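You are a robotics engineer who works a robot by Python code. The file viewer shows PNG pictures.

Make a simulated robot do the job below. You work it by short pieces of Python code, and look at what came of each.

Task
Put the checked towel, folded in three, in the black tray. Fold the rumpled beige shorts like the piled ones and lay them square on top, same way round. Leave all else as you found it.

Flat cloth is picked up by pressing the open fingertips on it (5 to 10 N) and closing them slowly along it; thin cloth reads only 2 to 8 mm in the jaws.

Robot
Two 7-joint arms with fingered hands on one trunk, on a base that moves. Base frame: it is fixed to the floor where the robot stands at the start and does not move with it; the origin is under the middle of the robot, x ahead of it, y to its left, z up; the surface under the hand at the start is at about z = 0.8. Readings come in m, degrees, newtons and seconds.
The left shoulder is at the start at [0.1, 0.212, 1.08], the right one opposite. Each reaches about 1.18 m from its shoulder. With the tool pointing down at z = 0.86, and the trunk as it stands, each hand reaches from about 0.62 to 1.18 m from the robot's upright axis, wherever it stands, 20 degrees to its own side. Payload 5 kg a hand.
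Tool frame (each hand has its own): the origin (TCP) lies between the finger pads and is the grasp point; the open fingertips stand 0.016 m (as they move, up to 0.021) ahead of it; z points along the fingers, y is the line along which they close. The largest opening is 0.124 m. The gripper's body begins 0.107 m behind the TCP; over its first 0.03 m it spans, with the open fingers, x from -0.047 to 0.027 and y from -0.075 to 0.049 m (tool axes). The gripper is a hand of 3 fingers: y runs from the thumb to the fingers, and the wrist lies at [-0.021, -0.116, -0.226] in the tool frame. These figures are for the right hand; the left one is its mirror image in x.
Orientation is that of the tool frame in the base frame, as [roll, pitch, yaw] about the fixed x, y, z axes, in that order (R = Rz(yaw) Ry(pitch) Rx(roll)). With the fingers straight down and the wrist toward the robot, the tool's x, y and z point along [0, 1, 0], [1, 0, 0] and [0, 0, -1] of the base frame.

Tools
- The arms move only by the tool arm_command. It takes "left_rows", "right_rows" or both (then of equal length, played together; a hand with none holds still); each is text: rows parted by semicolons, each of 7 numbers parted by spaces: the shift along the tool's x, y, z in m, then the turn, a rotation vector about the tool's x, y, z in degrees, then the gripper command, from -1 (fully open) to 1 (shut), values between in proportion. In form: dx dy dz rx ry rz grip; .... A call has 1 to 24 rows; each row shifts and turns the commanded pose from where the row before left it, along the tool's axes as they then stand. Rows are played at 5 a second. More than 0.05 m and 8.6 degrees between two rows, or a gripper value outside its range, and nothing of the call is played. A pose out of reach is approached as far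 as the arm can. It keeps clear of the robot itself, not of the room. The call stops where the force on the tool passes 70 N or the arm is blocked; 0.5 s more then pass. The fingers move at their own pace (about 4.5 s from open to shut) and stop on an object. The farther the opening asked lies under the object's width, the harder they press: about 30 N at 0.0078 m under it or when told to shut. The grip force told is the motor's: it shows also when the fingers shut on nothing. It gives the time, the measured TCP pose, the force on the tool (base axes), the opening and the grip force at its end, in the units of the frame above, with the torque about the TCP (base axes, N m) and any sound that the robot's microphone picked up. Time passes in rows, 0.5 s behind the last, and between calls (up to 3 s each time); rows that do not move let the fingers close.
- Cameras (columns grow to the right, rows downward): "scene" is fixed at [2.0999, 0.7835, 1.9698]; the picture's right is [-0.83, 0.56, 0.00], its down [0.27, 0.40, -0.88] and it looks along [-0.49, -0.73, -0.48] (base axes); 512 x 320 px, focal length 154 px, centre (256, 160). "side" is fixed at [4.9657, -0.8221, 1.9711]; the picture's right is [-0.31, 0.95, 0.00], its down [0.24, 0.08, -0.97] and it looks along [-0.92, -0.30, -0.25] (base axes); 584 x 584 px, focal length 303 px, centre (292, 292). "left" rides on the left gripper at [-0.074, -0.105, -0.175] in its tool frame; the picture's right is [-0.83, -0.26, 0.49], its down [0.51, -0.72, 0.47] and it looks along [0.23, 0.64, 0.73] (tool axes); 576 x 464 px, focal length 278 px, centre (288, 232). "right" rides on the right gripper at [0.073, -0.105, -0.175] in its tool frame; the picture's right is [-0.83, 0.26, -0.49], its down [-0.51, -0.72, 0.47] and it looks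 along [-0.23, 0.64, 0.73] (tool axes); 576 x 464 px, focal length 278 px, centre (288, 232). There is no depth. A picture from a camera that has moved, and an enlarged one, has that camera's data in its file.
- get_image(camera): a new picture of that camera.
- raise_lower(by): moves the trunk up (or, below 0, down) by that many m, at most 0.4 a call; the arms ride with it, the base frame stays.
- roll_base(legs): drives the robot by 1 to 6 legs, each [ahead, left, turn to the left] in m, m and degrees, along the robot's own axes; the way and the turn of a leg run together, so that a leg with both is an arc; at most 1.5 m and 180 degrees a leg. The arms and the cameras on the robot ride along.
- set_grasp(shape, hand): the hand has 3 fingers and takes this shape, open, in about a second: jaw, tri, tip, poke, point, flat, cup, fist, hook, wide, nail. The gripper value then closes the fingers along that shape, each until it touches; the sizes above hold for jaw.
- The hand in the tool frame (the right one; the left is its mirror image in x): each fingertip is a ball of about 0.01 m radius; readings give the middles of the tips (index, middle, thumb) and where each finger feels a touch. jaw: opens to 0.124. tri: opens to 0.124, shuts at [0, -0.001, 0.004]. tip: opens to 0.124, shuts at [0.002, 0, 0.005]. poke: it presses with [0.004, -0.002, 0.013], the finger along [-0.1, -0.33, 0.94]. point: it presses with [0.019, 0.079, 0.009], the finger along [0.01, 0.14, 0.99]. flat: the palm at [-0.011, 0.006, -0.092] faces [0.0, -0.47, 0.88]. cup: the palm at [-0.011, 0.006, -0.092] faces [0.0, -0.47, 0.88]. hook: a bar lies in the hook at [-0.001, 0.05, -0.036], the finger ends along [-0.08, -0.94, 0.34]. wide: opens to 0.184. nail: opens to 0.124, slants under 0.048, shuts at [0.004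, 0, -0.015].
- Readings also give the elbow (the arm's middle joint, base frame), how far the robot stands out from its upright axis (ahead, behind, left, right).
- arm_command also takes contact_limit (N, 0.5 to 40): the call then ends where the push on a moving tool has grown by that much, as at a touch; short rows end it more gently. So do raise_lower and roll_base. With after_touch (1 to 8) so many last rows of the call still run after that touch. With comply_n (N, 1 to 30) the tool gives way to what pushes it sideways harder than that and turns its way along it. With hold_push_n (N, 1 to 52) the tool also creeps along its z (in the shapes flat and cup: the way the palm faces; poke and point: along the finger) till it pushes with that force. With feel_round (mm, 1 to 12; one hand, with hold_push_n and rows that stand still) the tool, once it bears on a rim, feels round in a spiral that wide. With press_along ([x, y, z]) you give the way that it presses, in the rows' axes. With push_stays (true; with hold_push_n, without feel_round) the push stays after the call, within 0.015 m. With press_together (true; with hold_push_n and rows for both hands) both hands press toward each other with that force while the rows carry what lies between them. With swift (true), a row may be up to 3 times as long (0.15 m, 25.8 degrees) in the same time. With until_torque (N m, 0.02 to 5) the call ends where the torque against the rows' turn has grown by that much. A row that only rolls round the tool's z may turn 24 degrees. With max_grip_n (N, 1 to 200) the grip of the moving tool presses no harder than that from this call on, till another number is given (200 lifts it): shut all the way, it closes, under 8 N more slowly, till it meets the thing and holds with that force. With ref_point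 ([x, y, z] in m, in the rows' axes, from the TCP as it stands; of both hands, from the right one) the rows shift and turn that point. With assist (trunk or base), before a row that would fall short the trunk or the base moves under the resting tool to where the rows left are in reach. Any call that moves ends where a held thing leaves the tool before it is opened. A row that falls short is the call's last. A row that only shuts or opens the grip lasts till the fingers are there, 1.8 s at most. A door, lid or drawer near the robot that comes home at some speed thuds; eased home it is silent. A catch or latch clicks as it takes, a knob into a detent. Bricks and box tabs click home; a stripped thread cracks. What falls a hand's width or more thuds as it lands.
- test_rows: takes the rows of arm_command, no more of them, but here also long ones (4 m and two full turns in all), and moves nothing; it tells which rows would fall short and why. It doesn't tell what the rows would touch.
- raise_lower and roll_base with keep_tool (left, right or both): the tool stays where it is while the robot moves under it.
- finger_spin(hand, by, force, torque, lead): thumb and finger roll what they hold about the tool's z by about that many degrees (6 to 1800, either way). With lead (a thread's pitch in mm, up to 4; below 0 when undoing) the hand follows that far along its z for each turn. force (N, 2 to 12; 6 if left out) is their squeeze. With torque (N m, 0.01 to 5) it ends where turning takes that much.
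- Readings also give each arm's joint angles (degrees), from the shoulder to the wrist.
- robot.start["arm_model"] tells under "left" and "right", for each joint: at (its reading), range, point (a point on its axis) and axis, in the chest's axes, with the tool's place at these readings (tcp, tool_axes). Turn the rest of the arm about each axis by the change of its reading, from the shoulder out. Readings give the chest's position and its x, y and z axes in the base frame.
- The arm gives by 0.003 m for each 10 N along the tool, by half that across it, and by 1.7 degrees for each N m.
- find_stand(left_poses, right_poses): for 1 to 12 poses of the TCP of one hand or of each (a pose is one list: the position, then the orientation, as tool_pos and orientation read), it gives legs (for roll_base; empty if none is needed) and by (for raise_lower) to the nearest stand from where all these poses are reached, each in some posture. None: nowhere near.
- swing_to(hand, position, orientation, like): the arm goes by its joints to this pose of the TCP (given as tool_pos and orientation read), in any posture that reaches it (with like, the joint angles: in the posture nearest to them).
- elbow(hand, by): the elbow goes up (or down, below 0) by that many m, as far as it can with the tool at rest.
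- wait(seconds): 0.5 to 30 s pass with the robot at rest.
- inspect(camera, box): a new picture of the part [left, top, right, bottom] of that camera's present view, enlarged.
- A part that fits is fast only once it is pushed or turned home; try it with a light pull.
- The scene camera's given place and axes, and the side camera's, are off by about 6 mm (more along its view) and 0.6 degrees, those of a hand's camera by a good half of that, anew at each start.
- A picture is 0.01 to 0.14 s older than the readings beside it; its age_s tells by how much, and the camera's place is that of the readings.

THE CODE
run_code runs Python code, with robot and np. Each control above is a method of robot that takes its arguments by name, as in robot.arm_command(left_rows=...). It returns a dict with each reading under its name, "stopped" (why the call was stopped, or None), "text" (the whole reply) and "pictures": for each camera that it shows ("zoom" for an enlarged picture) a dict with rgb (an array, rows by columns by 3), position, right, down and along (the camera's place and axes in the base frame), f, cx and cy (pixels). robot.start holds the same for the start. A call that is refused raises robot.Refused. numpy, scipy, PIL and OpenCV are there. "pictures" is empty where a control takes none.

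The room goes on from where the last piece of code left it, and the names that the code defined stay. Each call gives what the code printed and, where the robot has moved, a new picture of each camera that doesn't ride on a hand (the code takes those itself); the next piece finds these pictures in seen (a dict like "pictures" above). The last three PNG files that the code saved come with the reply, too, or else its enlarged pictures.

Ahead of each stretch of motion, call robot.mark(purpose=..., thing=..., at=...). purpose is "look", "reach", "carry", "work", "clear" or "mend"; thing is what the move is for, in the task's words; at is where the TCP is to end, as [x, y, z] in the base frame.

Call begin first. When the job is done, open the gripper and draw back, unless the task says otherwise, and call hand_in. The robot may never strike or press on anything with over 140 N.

Request:
begin()

```text
The code runs in /workdir/runs/start0.
clock: 0.0
left_tool_pos: [0.8069, 0.2447, 1.0407]
left_orientation: [179.8, -0.1, 89.8]
left_wrist_force: [0.0, 0.0, 0.0]
left_ft_torque: [0.0, 0.0, 0.0]
left_opening: 0.1238
left_grip_force: 0.0
left_shape: jaw
left_fingertips: [[-0.0097, 0.0715, 0.0042], [0.0163, 0.0713, 0.0049], [-0.0001, -0.0722, 0.0023]]
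left_joint angles: [113.4, 47.0, -48.3, 104.4, 59.3, -97.8, 42.7]
left_elbow: [0.4429, 0.543, 1.025]
right_tool_pos: [0.5843, -0.3743, 0.9602]
right_orientation: [179.7, 0.1, 90.3]
right_wrist_force: [0.0, 0.0, 0.0]
right_ft_torque: [0.0, 0.0, 0.0]
right_opening: 0.1238
right_grip_force: 0.1
right_shape: jaw
right_fingertips: [[0.0094, 0.0713, 0.0039], [-0.0157, 0.0722, 0.0056], [0.0, -0.0733, 0.0023]]
right_joint angles: [42.8, 110.2, -0.6, 134.4, 79.1, -54.4, 53.2]
right_elbow: [0.1179, -0.661, 1.2479]
trunk travel left (down, up): [-0.269, 0.295]
robot x, y, heading: [0.0017, -0.0019, 0.1]
stands out: [0.9, 0.3, 0.64, 0.76]
chest position: [0.0843, 0.0001, 1.0919]
chest axes: [[0.8042, 0.0, -0.5944], [0.0, 1.0, 0.0], [0.5944, 0.0, 0.8042]]
at 0 s; pictures: scene, side
```

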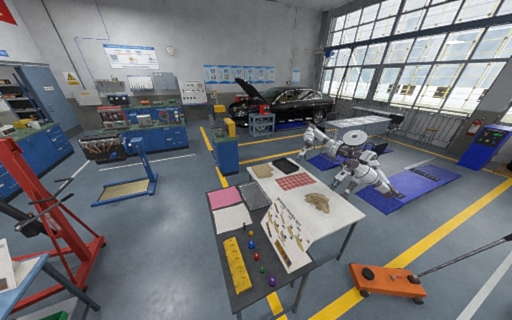

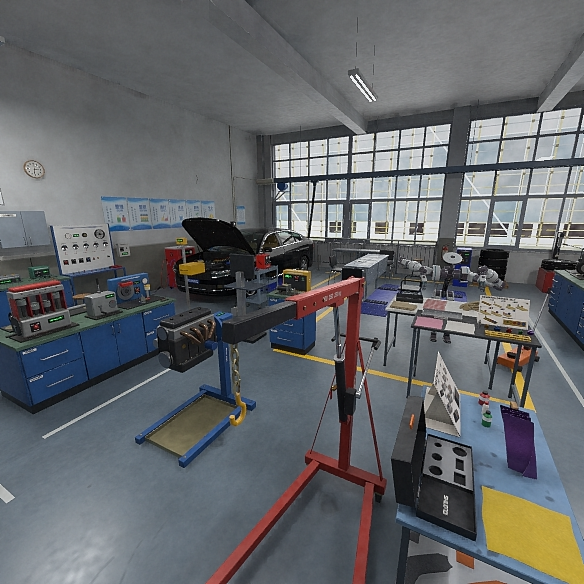

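```python
from PIL import Image
import cv2
def save(p,name,scale=1):
    im=Image.fromarray(np.asarray(p['rgb']).astype(np.uint8))
    if scale!=1: im=im.resize((int(im.width*scale),int(im.height*scale)),Image.LANCZOS)
    im.save(name)
r=robot.inspect(camera='scene',box=[235,145,375,245])
print(r['text'])
z0=r['pictures']['zoom']; save(z0,'z0.png')
print({k:v for k,v in z0.items() if k!='rgb'}, z0['rgb'].shape)
L0=robot.get_image(camera='left')['pictures']['left']; save(L0,'l.png',1.5)
R0=robot.get_image(camera='right')['pictures']['right']; save(R0,'r.png',1.5)
print(robot.start.keys())
print(robot.start['arm_model'])
```

```text
3.20 times; it has an f, cx and cy of its own
{'position': array([2.0999, 0.7835, 1.9698]), 'right': array([-0.8294,  0.5587,  0.    ]), 'down': array([ 0.2683,  0.3983, -0.8771]), 'along': array([-0.49  , -0.7274, -0.4803]), 'f': 491.1, 'cx': 99.2, 'cy': 48.0, 'age_s': 0.113} (320, 512, 3)
dict_keys(['stopped', 'text', 'clock', 'left_tool_pos', 'left_orientation', 'left_wrist_force', 'left_ft_torque', 'left_opening', 'left_grip_force', 'left_shape', 'left_fingertips', 'left_joint angles', 'left_elbow', 'right_tool_pos', 'right_orientation', 'right_wrist_force', 'right_ft_torque', 'right_opening', 'right_grip_force', 'right_shape', 'right_fingertips', 'right_joint angles', 'right_elbow', 'trunk travel left (down, up)', 'robot x, y, heading', 'stands out', 'chest position', 'chest axes', 'pictures', 'arm_model'])
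{'left': {'at': [113.39, 46.98, -48.28, 104.44, 59.27, -97.84, 42.73], 'range': [[-66.0, 170.0], [-23.0, 147.0], [-147.0, 147.0], [2.0, 144.0], [-164.0, 164.0], [-115.0, 115.0], [-172.0, 172.0]], 'point': [[0.02, 0.1279, 0.0], [0.02, 0.2117, 0.0], [0.1099, 0.3167, 0.0389], [0.328, 0.5432, 0.1593], [0.3622, 0.4686, 0.2798], [0.3842, 0.2658, 0.5002], [0.4369, 0.2658, 0.4847]], 'axis': [[0.0, -1.0, 0.0], [-0.3971, 0.0, 0.9178], [-0.6261, -0.7311, -0.2709], [0.7429, -0.454, -0.4918], [-0.073, 0.6754, -0.7338], [-0.1924, -0.7315, -0.6542], [-0.9595, 0.0004, 0.2817]], 'slides': [False, False, False, False, False, False, False], 'tcp': [0.6116, 0.2445, 0.3883], 'tool_axes': [[0.0017, 1.0, 0.0041], [0.8024, -0.0038, 0.5968], [0.5968, 0.0023, -0.8024]]}, 'right': {'at': [42.81, 110.2, -0.57, 134.42, 79.14, -54.43, 53.21], 'range': [[-66.0, 170.0], [-23.0, 147.0], [-147.0, 147.0], [2.0, 144.0], [-164.0, 164.0], [-115.0, 115.0], [-172.0, 172.0]], 'point': [[0.02, -0.128, 0.0], [0.02, -0.2117, 0.0], [-0.0137, -0.3464, 0.0363], [-0.0657, -0.6608, 0.1453], [0.0448, -0.5925, 0.2116], [0.2528, -0.396, 0.3025], [0.3056, -0.3959, 0.2872]], 'axis': [[0.0, -1.0, 0.0], [-0.7337, 0.0, -0.6795], [-0.2346, -0.9385, 0.2533], [-0.6304, 0.3452, 0.6953], [0.6927, 0.6545, 0.303], [0.2254, -0.5956, 0.771], [0.9602, 0.0019, -0.2793]], 'slides': [False, False, False, False, False, False, False], 'tcp': [0.4805, -0.3743, 0.1912], 'tool_axes': [[-0.003, 1.0, -0.0034], [0.8009, 0.0045, 0.5988], [0.5988, -0.001, -0.8009]]}}
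at 0 s; pictures: z0.png, l.png, r.png
```

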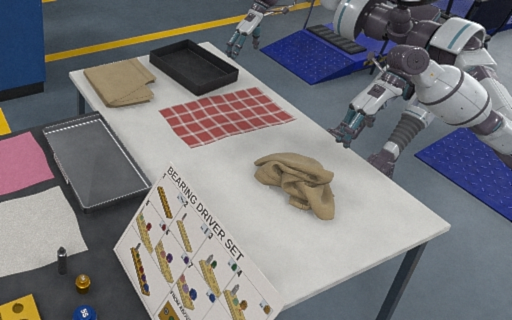

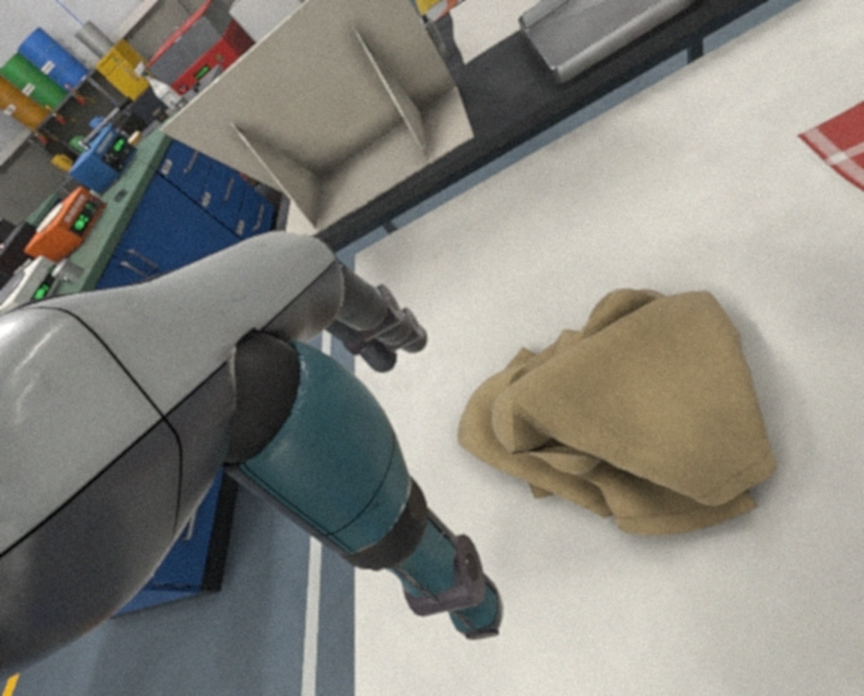

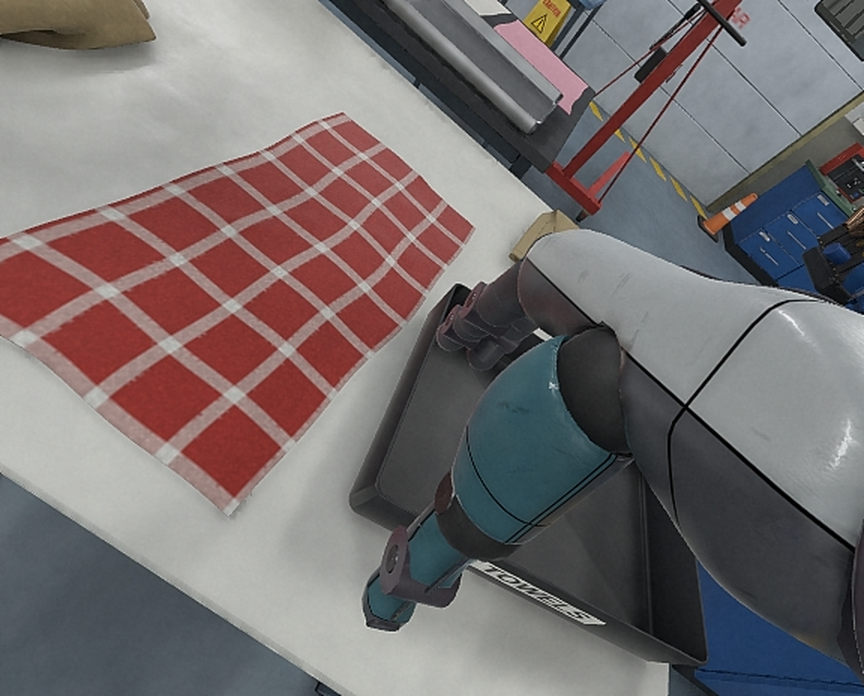

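```python
def zoom(cam,box,name=None,scale=1):
    z=robot.inspect(camera=cam,box=box)['pictures']['zoom']
    if name: save(z,name,scale)
    return z
zp=zoom('scene',[248,152,304,187],'zp.png',2)
zs=zoom('side',[380,265,500,345],'zs.png',2)
def ray(p,u,v):
    d=np.array(p['along'])+np.array(p['right'])*(u-p['cx'])/p['f']+np.array(p['down'])*(v-p['cy'])/p['f']
    return np.array(p['position']),d/np.linalg.norm(d)
def onz(p,u,v,z=0.8):
    o,d=ray(p,u,v); return o+d*(z-o[2])/d[2]
def proj(p,X):
    X=np.asarray(X)-np.array(p['position'])
    w=X@np.array(p['along'])
    return np.stack([p['cx']+p['f']*(X@np.array(p['right']))/w,p['cy']+p['f']*(X@np.array(p['down']))/w],-1)
def top(p,name=None,xr=(0.4,1.4),yr=(-0.9,0.7),z=0.8,res=0.0015,grid=0.1):
    xs=np.arange(xr[1],xr[0],-res); ys=np.arange(yr[1],yr[0],-res)
    Y,X=np.meshgrid(ys,xs)
    P=np.stack([X,Y,np.full_like(X,z)],-1)
    uv=proj(p,P).astype(np.float32)
    w=(P-np.array(p['position']))@np.array(p['along'])
    uv[w<0.01]=-10
    im=cv2.remap(np.asarray(p['rgb']).astype(np.uint8),uv[...,0]-0.5,uv[...,1]-0.5,cv2.INTER_CUBIC)
    im=im.copy()
    if grid:
        ov=im.copy()
        for x in np.arange(np.ceil(xr[0]/grid)*grid,xr[1],grid):
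            r=int(round((xr[1]-x)/res)); cv2.line(ov,(0,r),(im.shape[1],r),(0,120,255),1); cv2.putText(im,'%.2f'%x,(2,r-2),0,0.4,(0,0,255),1);cv2.putText(ov,'%.2f'%x,(2,r-2),0,0.4,(0,0,255),1)
        for y in np.arange(np.ceil(yr[0]/grid)*grid,yr[1],grid):
            c=int(round((yr[1]-y)/res)); cv2.line(ov,(c,0),(c,im.shape[0]),(0,120,255),1); cv2.putText(im,'%.2f'%y,(c+2,12),0,0.4,(0,0,255),1);cv2.putText(ov,'%.2f'%y,(c+2,12),0,0.4,(0,0,255),1)
        im=cv2.addWeighted(im,0.65,ov,0.35,0)
    if name: Image.fromarray(im).save(name)
    return im
top(z0,'t0.png');
```

```text
at 0 s; pictures: zp.png, zs.png, t0.png
```

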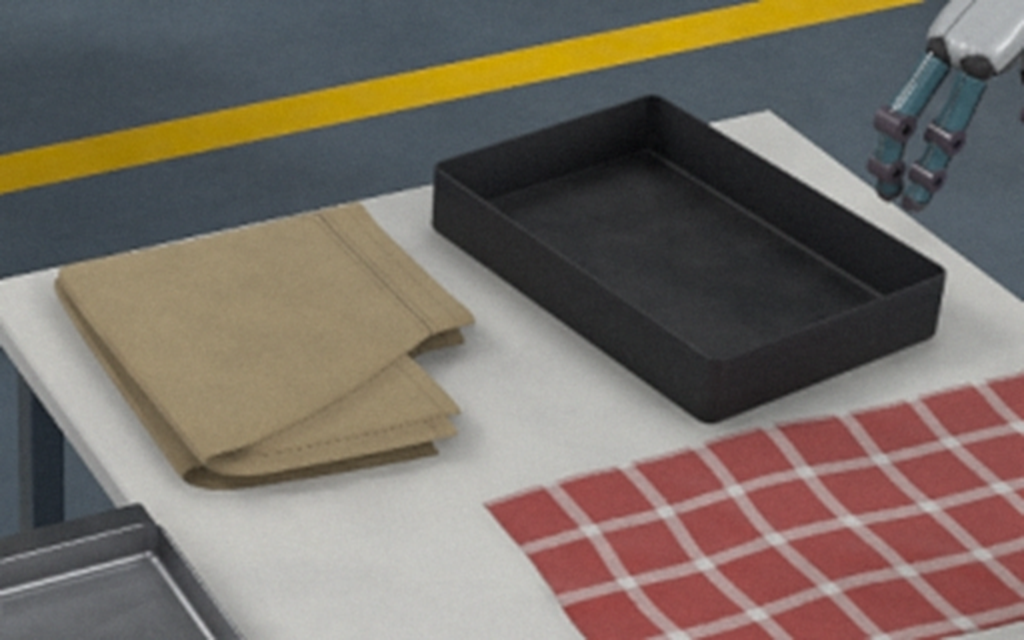

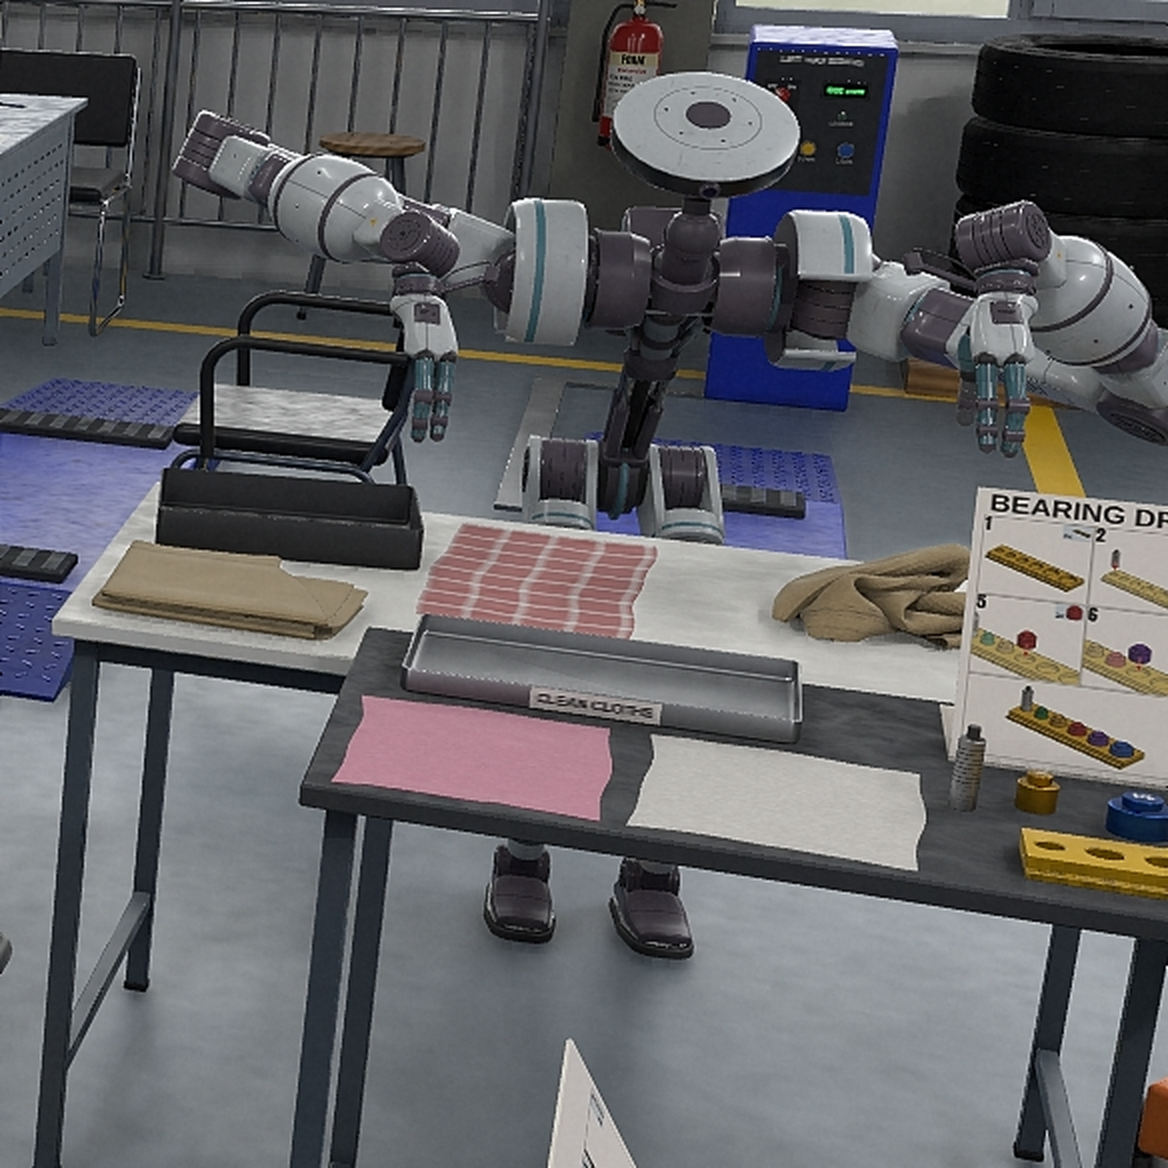

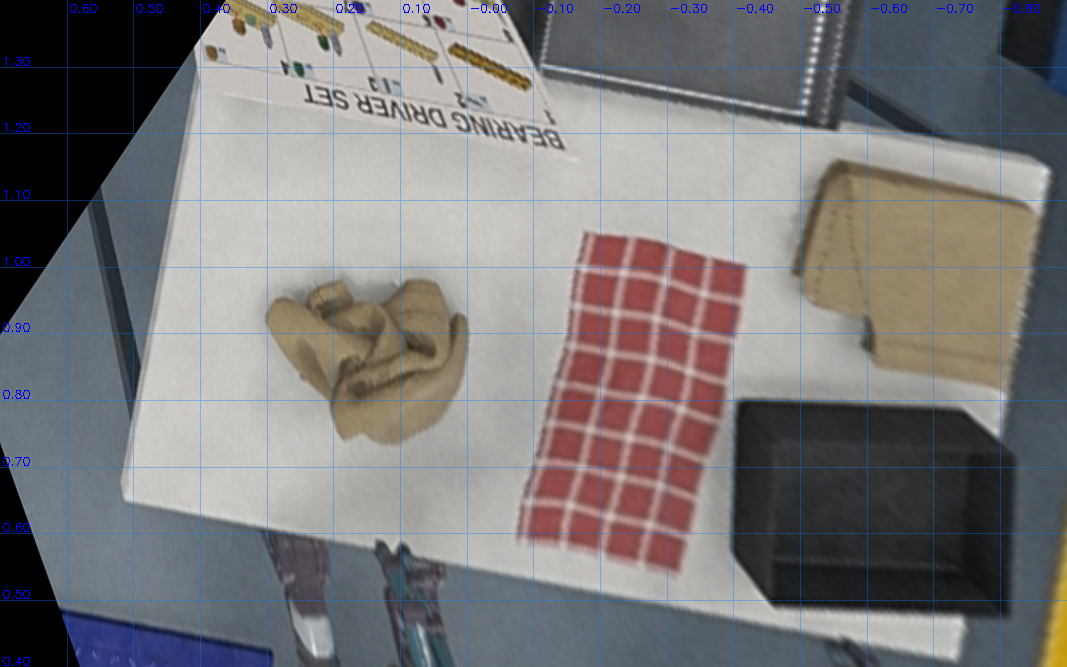

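```python
zp2=zoom('scene',[250,161,280,180],'zp2.png',2)
zs2=zoom('side',[386,308,426,338],'zs2.png',1.7)
zh=zoom('scene',[298,187,338,217],'zh.png',2)
print(zp2['f'],zs2['f'],zh['f'])
```

```text
2455.6 4427.6 1637.1
at 0 s; pictures: zp2.png, zs2.png, zh.png
```

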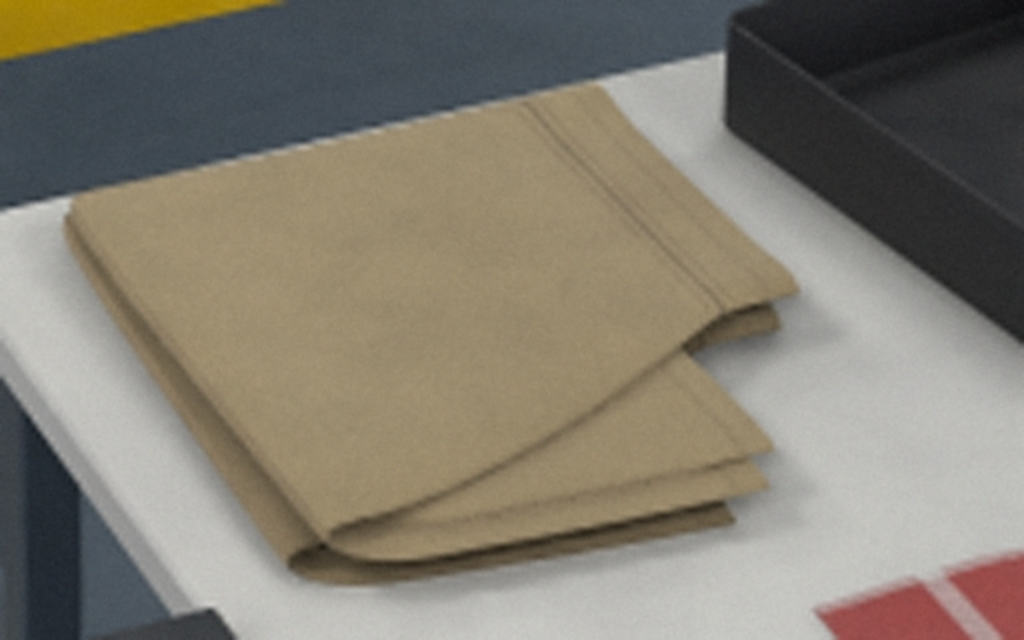

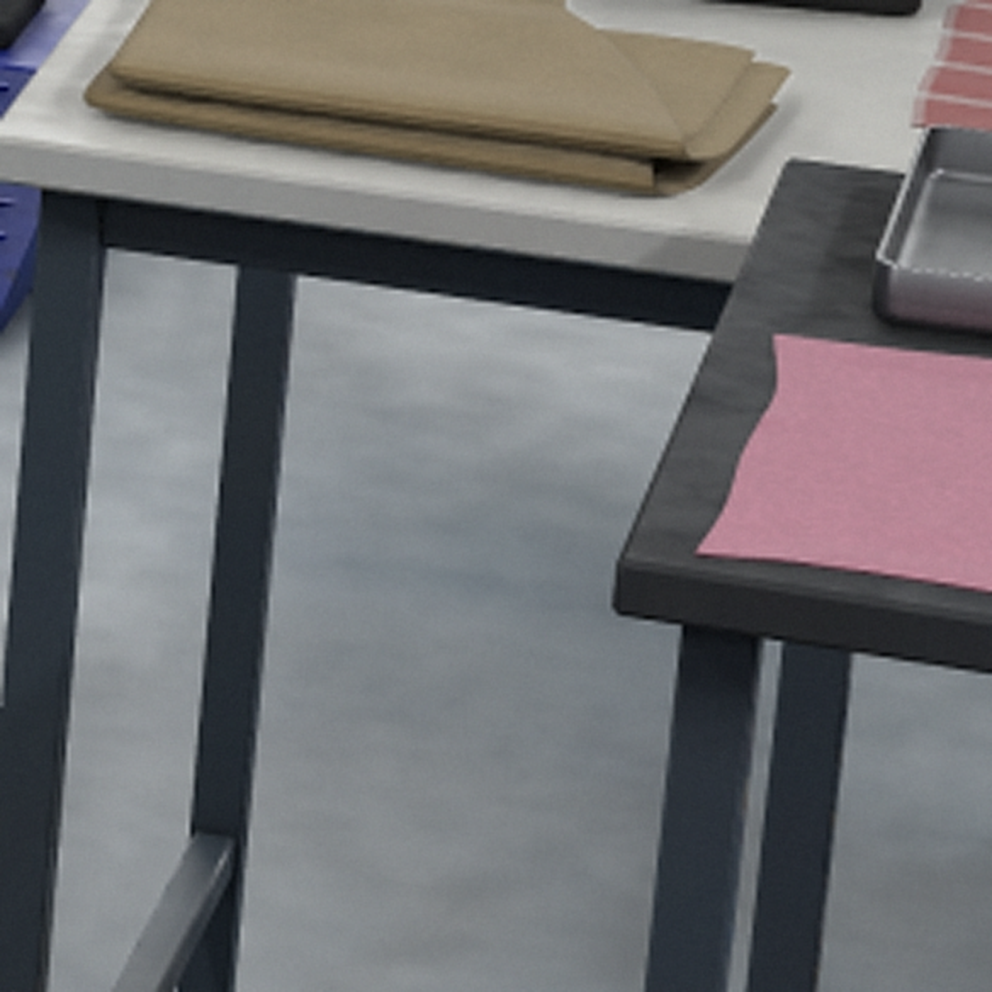

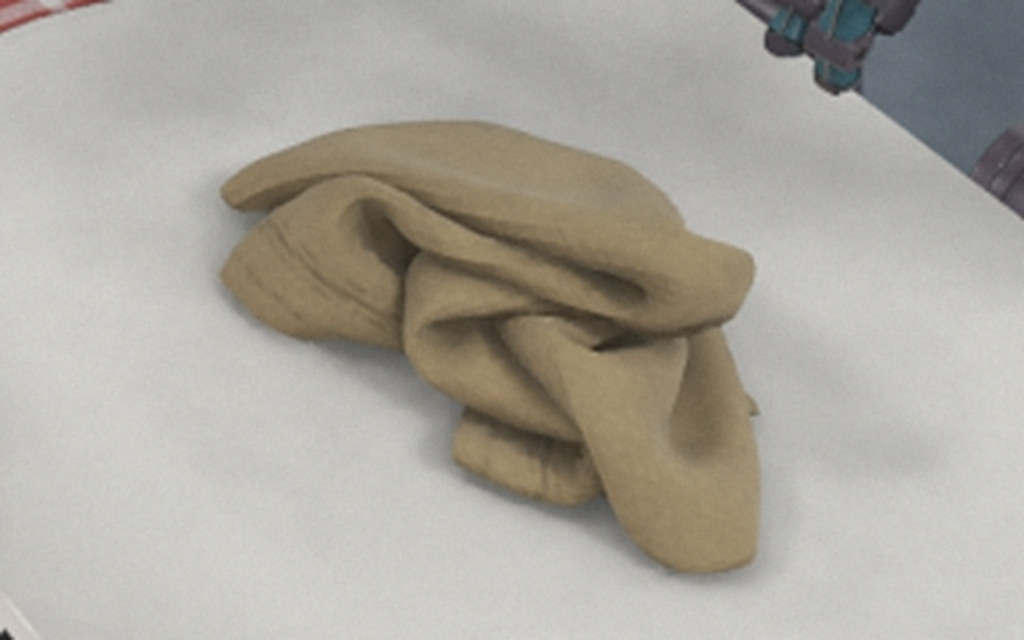

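```python
top(zp,'t1.png',xr=(0.75,1.25),yr=(-0.95,-0.4),z=0.82,res=0.0006,grid=0.05)
top(R0,'t2.png',xr=(0.4,1.3),yr=(-0.9,0.2),res=0.001)
top(L0,'t3.png',xr=(0.5,1.45),yr=(-0.3,0.6),res=0.001);
```

```text
at 0 s; pictures: t1.png, t2.png, t3.png
```

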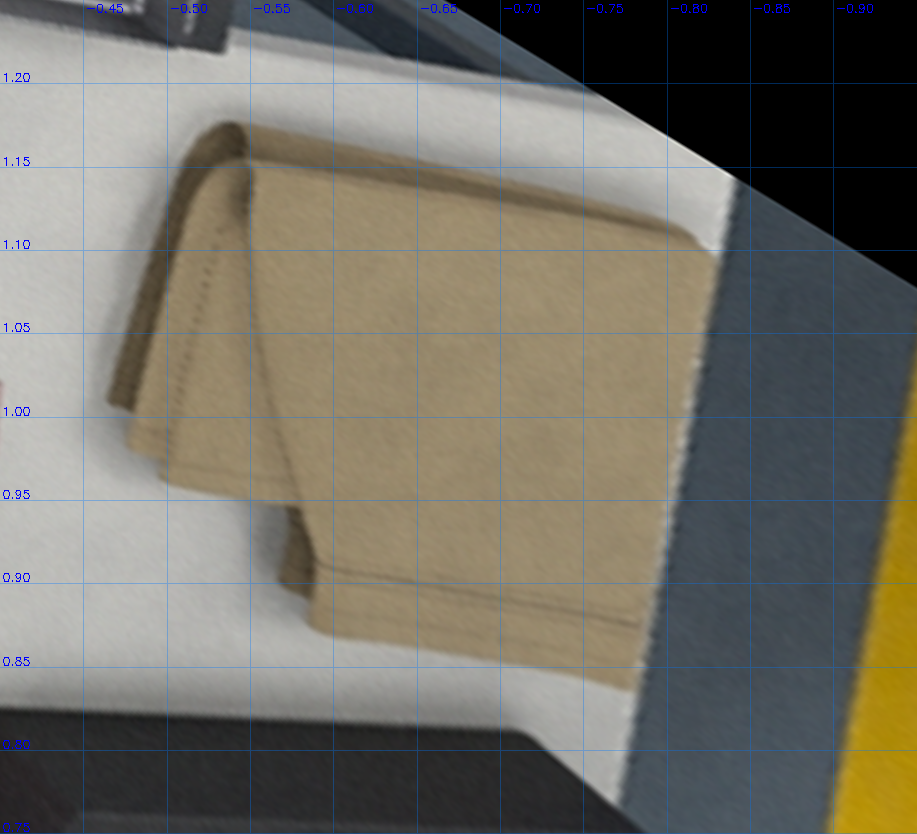

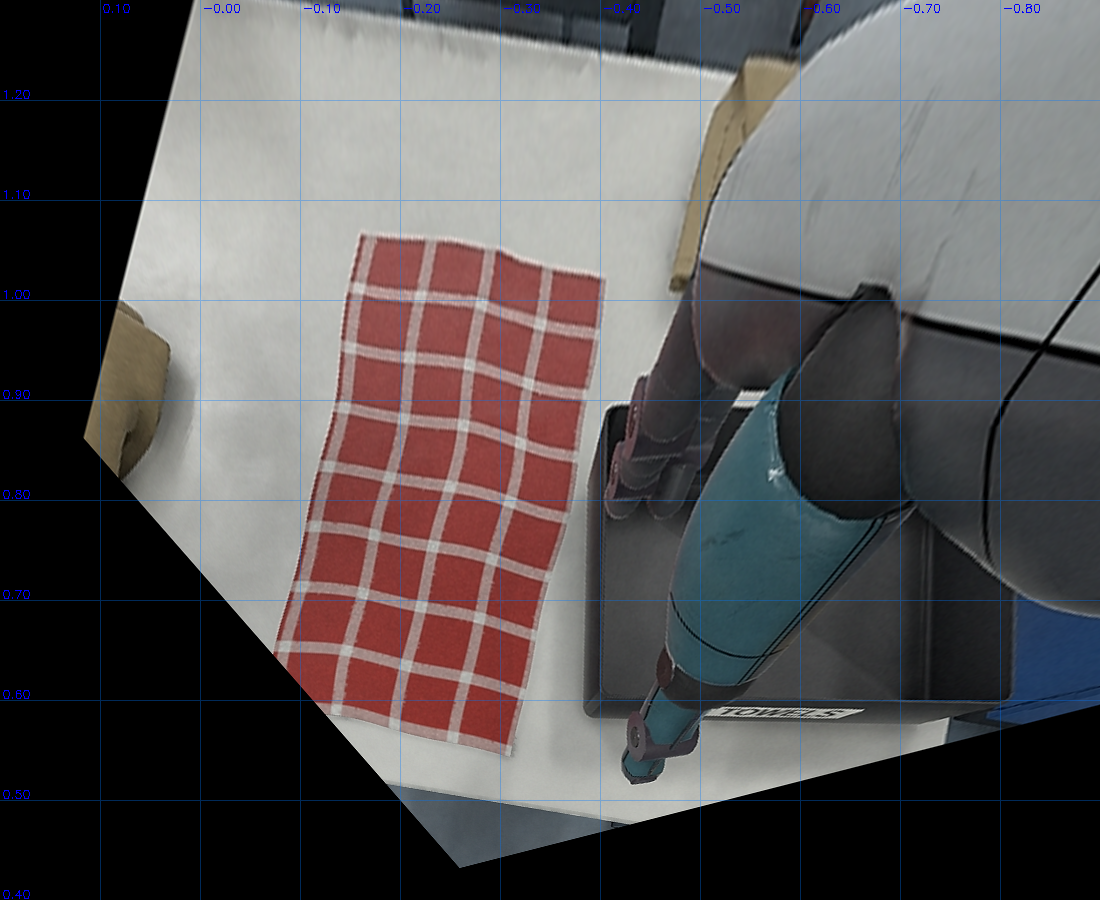

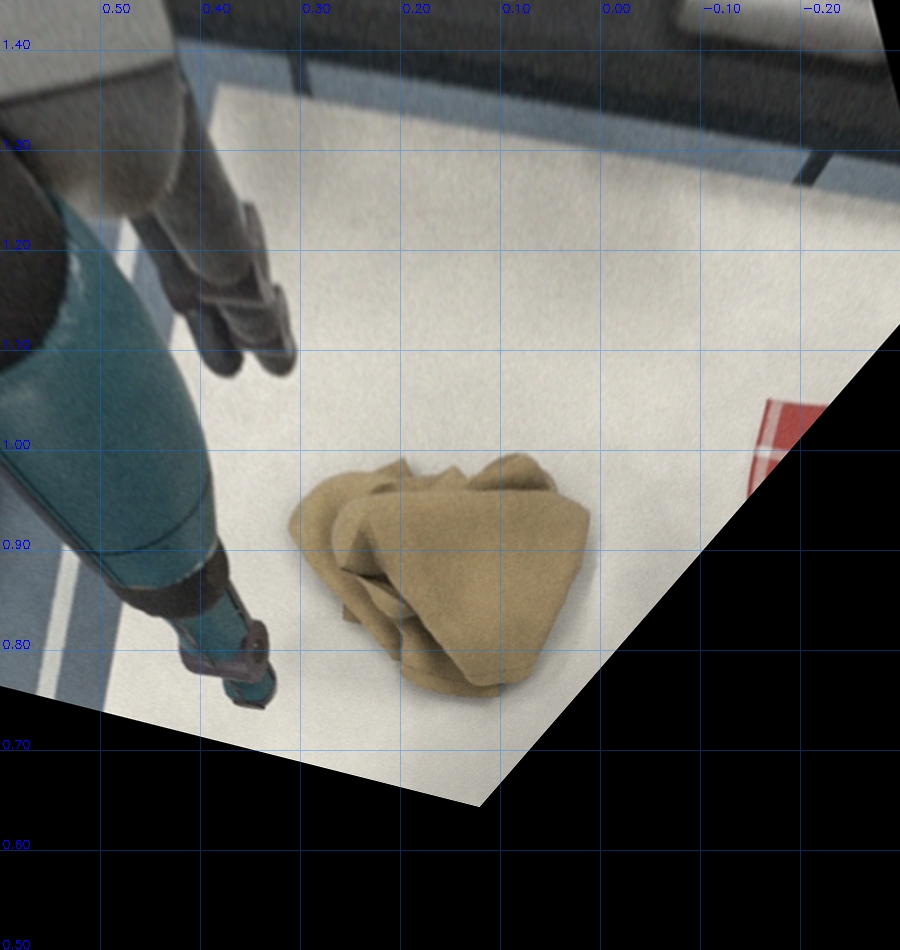

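```python
zt=zoom('scene',[270,155,322,195],'zt.png',2)
zt2=zoom('scene',[274,168,316,194])
a=top(zt2,None,xr=(0.5,1.12),yr=(-0.46,0.0),res=0.001,z=0.803,grid=0.05)
b=top(R0,None,xr=(0.5,1.12),yr=(-0.46,0.0),res=0.001,z=0.803,grid=0.05)
Image.fromarray(np.hstack([a,b])).resize((1380,930)).save('cmp.png')
zs3=zoom('side',[384,300,448,348],'zs3.png',1.7)
```

```text
at 0 s; pictures: zt.png, cmp.png, zs3.png
```

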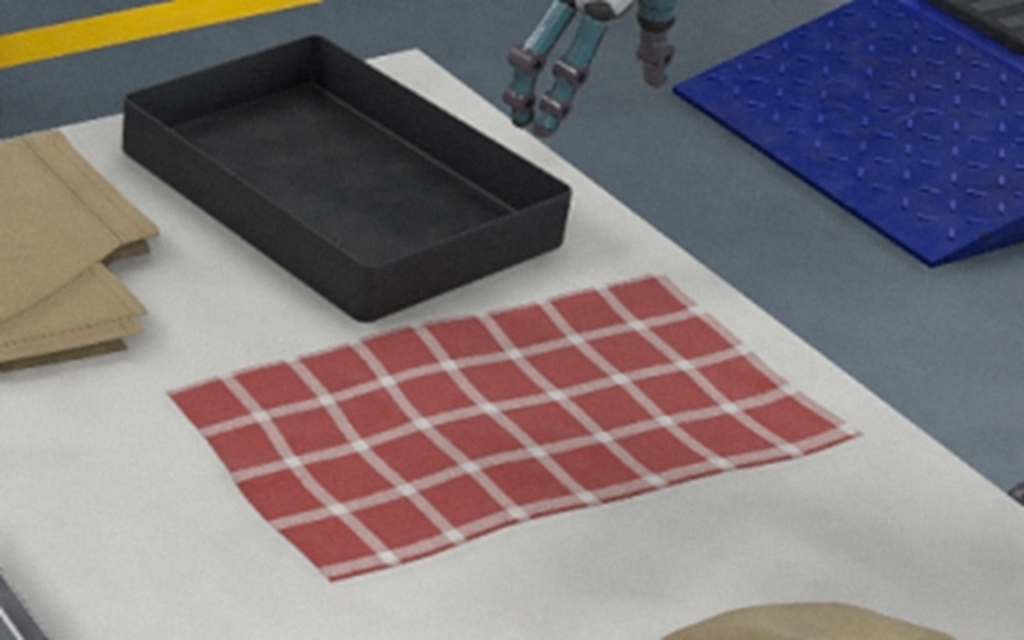

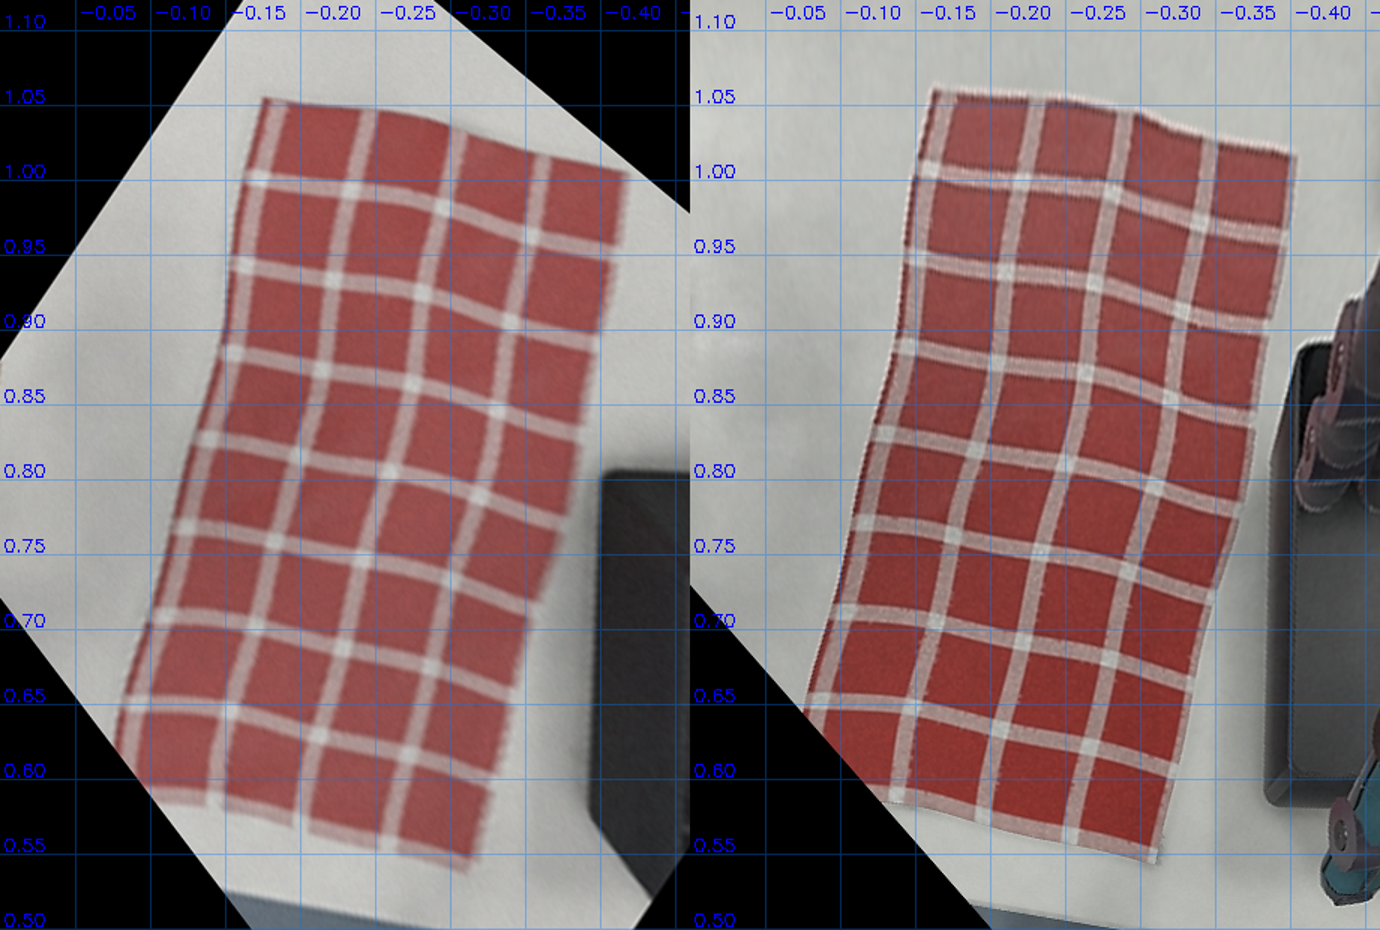

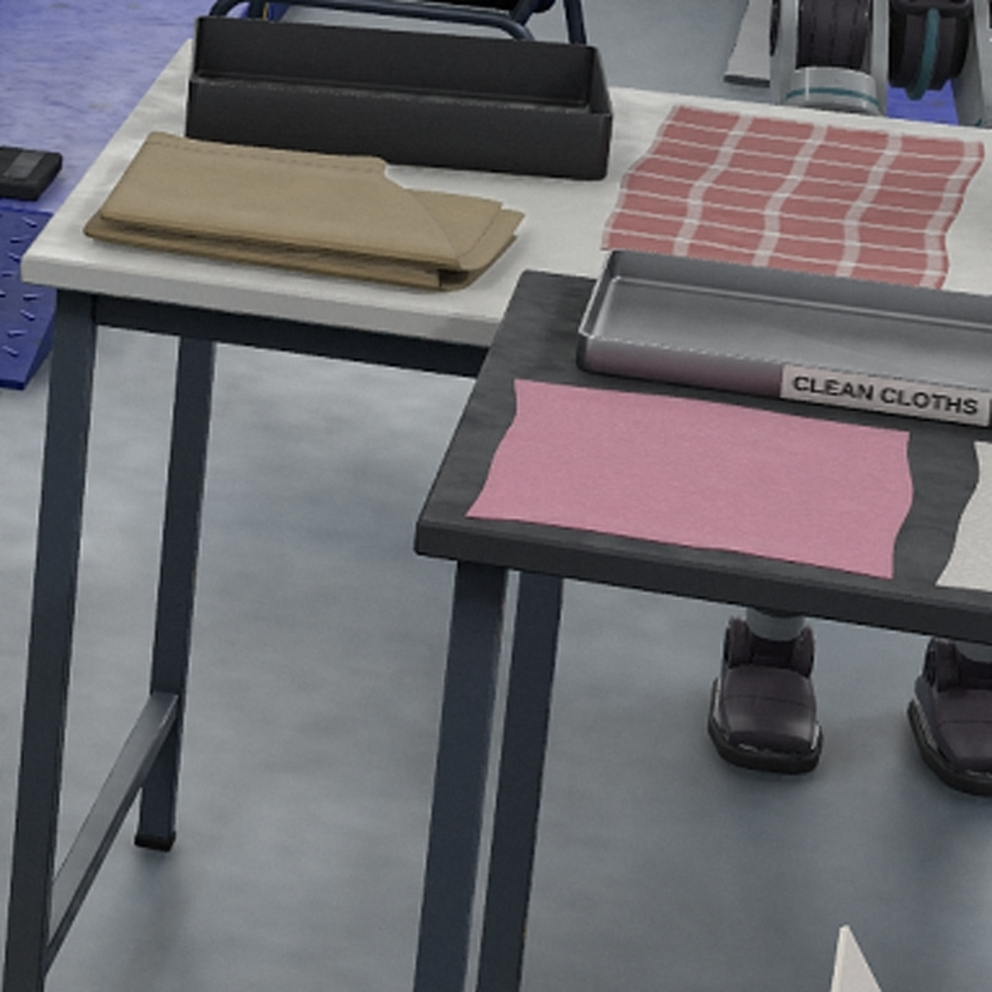

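```python
from scipy.spatial.transform import Rotation as Rot, Slerp
from scipy.optimize import least_squares
S=dict(robot.start)
def upd(r):
    for k,v in r.items():
        if k not in('text','pictures'): S[k]=v
    return r
def Rm(o): return Rot.from_euler('xyz',o,degrees=True)
def pose(h): return np.array(S[h+'_tool_pos'],float),Rm(S[h+'_orientation'])
def ori(psi,tilt=0,side=0):
    # psi: heading of tool y; tilt>0: fingers point toward heading; side>0: fingers point to the left of heading
    return Rot.from_euler('z',psi,degrees=True)*Rot.from_euler('x',side,degrees=True)*Rot.from_euler('y',-tilt,degrees=True)*Rm([180,0,90])
def plist(p,R): return [float(x) for x in p]+[float(x) for x in R.as_euler('xyz',degrees=True)]
def g_of(w): return float(np.clip(1-2*w/0.124,-1,1))
def rows_from(p0,R0_,seq):
    out=[];p,R=np.array(p0),R0_
    for (q,Q,g) in seq:
        d=R.inv().apply(np.array(q)-p); rv=(R.inv()*Q).as_rotvec(degrees=True)
        out.append('%.5f %.5f %.5f %.3f %.3f %.3f %.3f'%(*d,*rv,g)); p,R=np.array(q),Q
    return ';'.join(out)
# scene camera correction
def corr(p,dR,dp=np.zeros(3)):
    q=dict(p)
    for k in('right','down','along'): q[k]=dR.apply(np.array(p[k]))
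    q['position']=np.array(p['position'])+dp
    return q
c0=np.array(z0['position']); a_=np.array([0.8,-0.24,0.803])-c0; b_=a_+np.array([0.006,0.009,0])
ax=np.cross(a_,b_)/np.linalg.norm(a_)/np.linalg.norm(b_); dRs=Rot.from_rotvec(ax); dps=np.zeros(3)
SC=lambda p:corr(p,dRs,dps)
ztc=SC(zt)
bot={'fr':(124,148),'fl':(366,321),'nl':(563,243)}; rim={'fr':(125,98),'nr':(316,36),'nl':(572,187),'fl':(366,270)}
for k,(u,v) in bot.items(): print('bot',k,onz(ztc,u/2,v/2,0.8).round(3))
for zz in(0.85,0.86):
  for k,(u,v) in rim.items(): print('rim',k,onz(ztc,u/2,v/2,zz).round(3))
for k,(u,v) in {'fr':(166,394),'nr':(664,274),'nl':(862,434),'fl':(331,581)}.items(): print('towel',k,onz(ztc,u/2,v/2,0.803).round(3))
z0c=SC(z0)
for k,(u,v) in {'fr':(69,72),'nr':(207,41),'nl':(450,226)}.items(): print('table',k,onz(z0c,u,v,0.8).round(3))
th=-11.7; U=np.array([np.cos(np.radians(th)),np.sin(np.radians(th)),0]); V=np.array([-U[1],U[0],0]); T0=np.array([0.5715,-0.186,0])
def TP(s,v,z): return T0+U*s+V*v+np.array([0,0,z])
lp=[plist(TP(0.035,0.095,0.815),ori(th-15)),plist(TP(0.44,0.095,0.815),ori(th-15)),plist([0.64,-0.46,0.83],ori(-15))]
rp=[plist(TP(0.035,-0.095,0.815),ori(th+15)),plist(TP(0.44,-0.095,0.815),ori(th+15)),plist([0.64,-0.65,0.83],ori(15))]
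print(robot.find_stand(left_poses=lp[:2],right_poses=rp[:2])['text'])
print(robot.find_stand(left_poses=lp,right_poses=rp)['text'])
```

```text
bot fr [ 0.791 -0.732  0.8  ]
bot fl [ 0.804 -0.396  0.8  ]
bot nl [ 0.575 -0.387  0.8  ]
rim fr [ 0.788 -0.738  0.85 ]
rim nr [ 0.555 -0.73   0.85 ]
rim nl [ 0.564 -0.395  0.85 ]
rim fl [ 0.807 -0.4    0.85 ]
rim fr [ 0.799 -0.724  0.86 ]
rim nr [ 0.569 -0.716  0.86 ]
rim nl [ 0.578 -0.384  0.86 ]
rim fl [ 0.818 -0.389  0.86 ]
towel fr [ 1.012 -0.407  0.803]
towel nr [ 0.545 -0.301  0.803]
towel nl [ 0.596 -0.063  0.803]
towel fl [ 1.06  -0.167  0.803]
table fr [ 1.152 -0.864  0.8  ]
table nr [ 0.419 -0.729  0.8  ]
table nl [0.662 0.52  0.8  ]
legs: [[0.075, -0.3, 0.0]]
by: 0.0
legs: [[0.075, -0.3, 0.0]]
by: 0.0
at 0 s; pictures: scene, side
```

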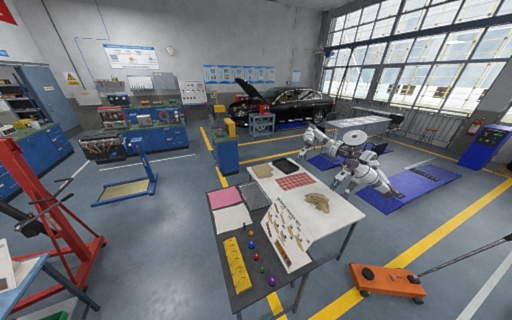

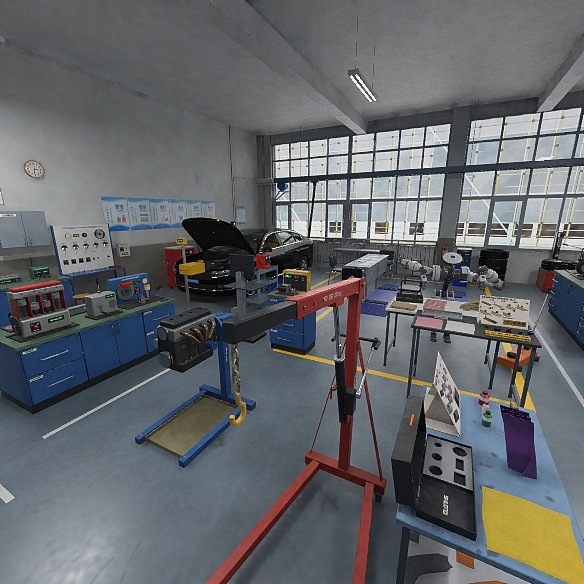

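```python
AM=robot.start['arm_model']
def fk(h,q,allp=False):
    m=AM[h]; R=np.eye(3); t=np.zeros(3); pts=[]
    for i in range(7):
        a=np.array(m['axis'][i]); a=a/np.linalg.norm(a); p=np.array(m['point'][i])
        pts.append(R@p+t)
        Ri=Rot.from_rotvec(a*np.radians(q[i]-m['at'][i])).as_matrix()
        t=t+R@(p-Ri@p); R=R@Ri
    P=R@np.array(m['tcp'])+t; Q=R@np.array(m['tool_axes']).T
    return (P,Q,np.array(pts)) if allp else (P,Q)
CH0=(np.array(S['chest position']),np.array(S['chest axes']).T)
for h in('left','right'):
    P,Q=fk(h,S[h+'_joint angles']); print(CH0[0]+CH0[1]@P,Rot.from_matrix(CH0[1]@Q).as_euler('xyz',degrees=True))
def chest_at(x,y,hd):
    Rz=Rot.from_euler('z',hd,degrees=True).as_matrix()
    return (np.array([x,y,0])+Rz@CH0[0],Rz@CH0[1])
def ik(h,p,R,ch,q0=None,w=0.002):
    m=AM[h]; lo,hi=np.array(m['range']).T
    pc=ch[1].T@(np.array(p)-ch[0]); Rc=ch[1].T@R.as_matrix()
    q0=np.array(S[h+'_joint angles'] if q0 is None else q0,float)
    mid=(lo+hi)/2; half=(hi-lo)/2
    def f(q):
        P,Q=fk(h,q)
        return np.r_[(P-pc),0.3*Rot.from_matrix(Rc.T@Q).as_rotvec(),w*((q-mid)/half)**3]
    s=least_squares(f,np.clip(q0,lo+1,hi-1),bounds=(lo,hi),x_scale=50,max_nfev=60)
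    e=f(s.x); pts=fk(h,s.x,True)[2]
    return s.x,np.linalg.norm(e[:3]),np.degrees(np.linalg.norm(e[3:6])/0.3),np.min(np.minimum(s.x-lo,hi-s.x)),ch[0]+ch[1]@pts[3]
ch=chest_at(0,0,0)
import time; t=time.time()
for psi in(0,15,45,80):
  print('psi',psi)
  for x in(0.45,0.55,0.65,0.8,0.95,1.05,1.15):
    s=''
    for y in(0.2,0.1,0,-0.1,-0.25,-0.45):
        q,e,er,mg,el=ik('right',[x,y,0.815],ori(psi),ch)
        s+=' %3.0f/%2.0f/%.2f |'%(e*1000,mg,el[2])
    print(x,s)
print(time.time()-t)
```

```text
[0.80713543 0.24484283 1.04056235] [ 1.79842074e+02 -1.18799374e-01  8.97754509e+01]
[ 0.58454812 -0.37443185  0.95987752] [1.79672262e+02 7.00197106e-02 9.02560445e+01]
psi 0
0.45  121/ 0/1.00 |  66/ 0/1.02 |  39/ 0/1.03 |  64/ 0/1.27 |  68/ 0/1.23 |   2/ 0/1.21 |
0.55  109/ 0/1.02 |  49/ 0/1.03 |   0/ 0/1.15 |   4/ 0/1.20 |   8/ 0/1.21 |   0/10/1.16 |
0.65  108/ 0/1.03 |  46/ 0/1.04 |   0/ 0/1.16 |   0/12/1.19 |   0/12/1.20 |   0/22/1.05 |
0.8  127/ 0/1.03 |  63/ 0/1.04 |   5/ 0/1.05 |   0/ 7/1.17 |   0/19/1.19 |   0/32/1.19 |
0.95  171/ 0/1.03 | 109/ 0/1.04 |  52/ 0/1.05 |   4/ 0/1.06 |   0/ 8/1.15 |   0/18/1.16 |
1.05  215/ 0/1.03 | 154/ 0/1.04 |  99/ 0/1.05 |  53/ 0/1.05 |   3/ 0/1.06 |   0/ 5/1.11 |
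1.15  269/ 0/1.03 | 210/ 0/1.04 | 157/ 0/1.04 | 114/ 0/1.05 |  68/ 0/1.05 |  48/ 0/1.06 |
psi 15
0.45  104/ 0/1.00 |  48/ 0/1.02 |  39/ 0/1.05 |  63/ 0/1.27 |  56/ 0/1.15 |   0/ 3/1.19 |
0.55   93/ 0/1.02 |  32/ 0/1.03 |   0/ 4/1.17 |   2/ 0/1.20 |   0/ 0/1.18 |   0/13/1.16 |
0.65   93/ 0/1.03 |  29/ 0/1.04 |   0/ 4/1.17 |   0/13/1.19 |   0/14/1.20 |   0/25/1.06 |
0.8  114/ 0/1.03 |  50/ 0/1.04 |   0/ 0/1.14 |   0/ 9/1.17 |   0/21/1.19 |   0/30/1.20 |
0.95  162/ 0/1.03 |  99/ 0/1.04 |  43/ 0/1.05 |   0/ 0/1.11 |   0/ 9/1.15 |   0/18/1.14 |
1.05  208/ 0/1.03 | 146/ 0/1.04 |  92/ 0/1.05 |  48/ 0/1.05 |   2/ 0/1.06 |   0/ 4/1.09 |
1.15  264/ 0/1.03 | 204/ 0/1.04 | 153/ 0/1.04 | 111/ 0/1.05 |  68/ 0/1.05 |  55/ 0/1.06 |
psi 45
0.45   74/ 0/1.00 |  13/ 0/1.02 |  29/ 0/1.21 |  41/ 0/1.24 |  22/ 0/1.21 |   0/12/1.15 |
0.55   66/ 0/1.02 |   2/ 0/1.04 |   0/ 6/1.18 |   0/ 4/1.20 |   0/ 7/1.17 |   0/22/1.12 |
0.65   70/ 0/1.03 |   4/ 0/1.05 |   0/ 9/1.17 |   0/18/1.19 |   0/21/1.19 |   0/34/1.12 |
0.8   99/ 0/1.03 |  33/ 0/1.05 |   0/ 2/1.15 |   0/11/1.17 |   0/22/1.17 |   0/33/1.15 |
0.95  154/ 0/1.03 |  91/ 0/1.04 |  39/ 0/1.05 |   0/ 0/1.10 |   0/ 9/1.12 |   0/15/1.10 |
1.05  204/ 0/1.03 | 144/ 0/1.04 |  93/ 0/1.05 |  54/ 0/1.05 |  19/ 0/1.06 |  19/ 0/1.06 |
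1.15  262/ 0/1.03 | 204/ 0/1.04 | 156/ 0/1.04 | 118/ 0/1.05 |  84/ 0/1.05 |  81/ 0/1.06 |
psi 80
0.45   57/ 0/1.01 |   0/ 0/1.15 |   0/ 1/1.18 |   1/ 0/1.20 |   0/ 4/1.10 |   0/21/1.13 |
0.55   55/ 0/1.03 |   0/ 0/1.15 |   0/12/1.18 |   0/14/1.19 |   0/17/1.15 |   0/32/1.09 |
0.65   65/ 0/1.03 |   1/ 0/1.05 |   0/ 9/1.16 |   0/19/1.17 |   0/32/1.16 |   0/32/1.13 |
0.8  104/ 0/1.04 |  43/ 0/1.05 |   0/ 1/1.12 |   0/ 9/1.13 |   0/19/1.13 |   0/25/1.12 |
0.95  164/ 0/1.04 | 107/ 0/1.05 |  61/ 0/1.05 |  26/ 0/1.06 |   0/ 1/1.08 |   3/ 0/1.06 |
1.05  216/ 0/1.04 | 160/ 0/1.04 | 116/ 0/1.05 |  82/ 0/1.06 |  55/ 0/1.06 |  60/ 0/1.06 |
1.15  274/ 0/1.04 | 221/ 0/1.04 | 177/ 0/1.05 | 145/ 0/1.05 | 117/ 0/1.06 | 119/ 0/1.06 |
6.3205249309539795
at 0 s; pictures: none, as the robot has not moved
```

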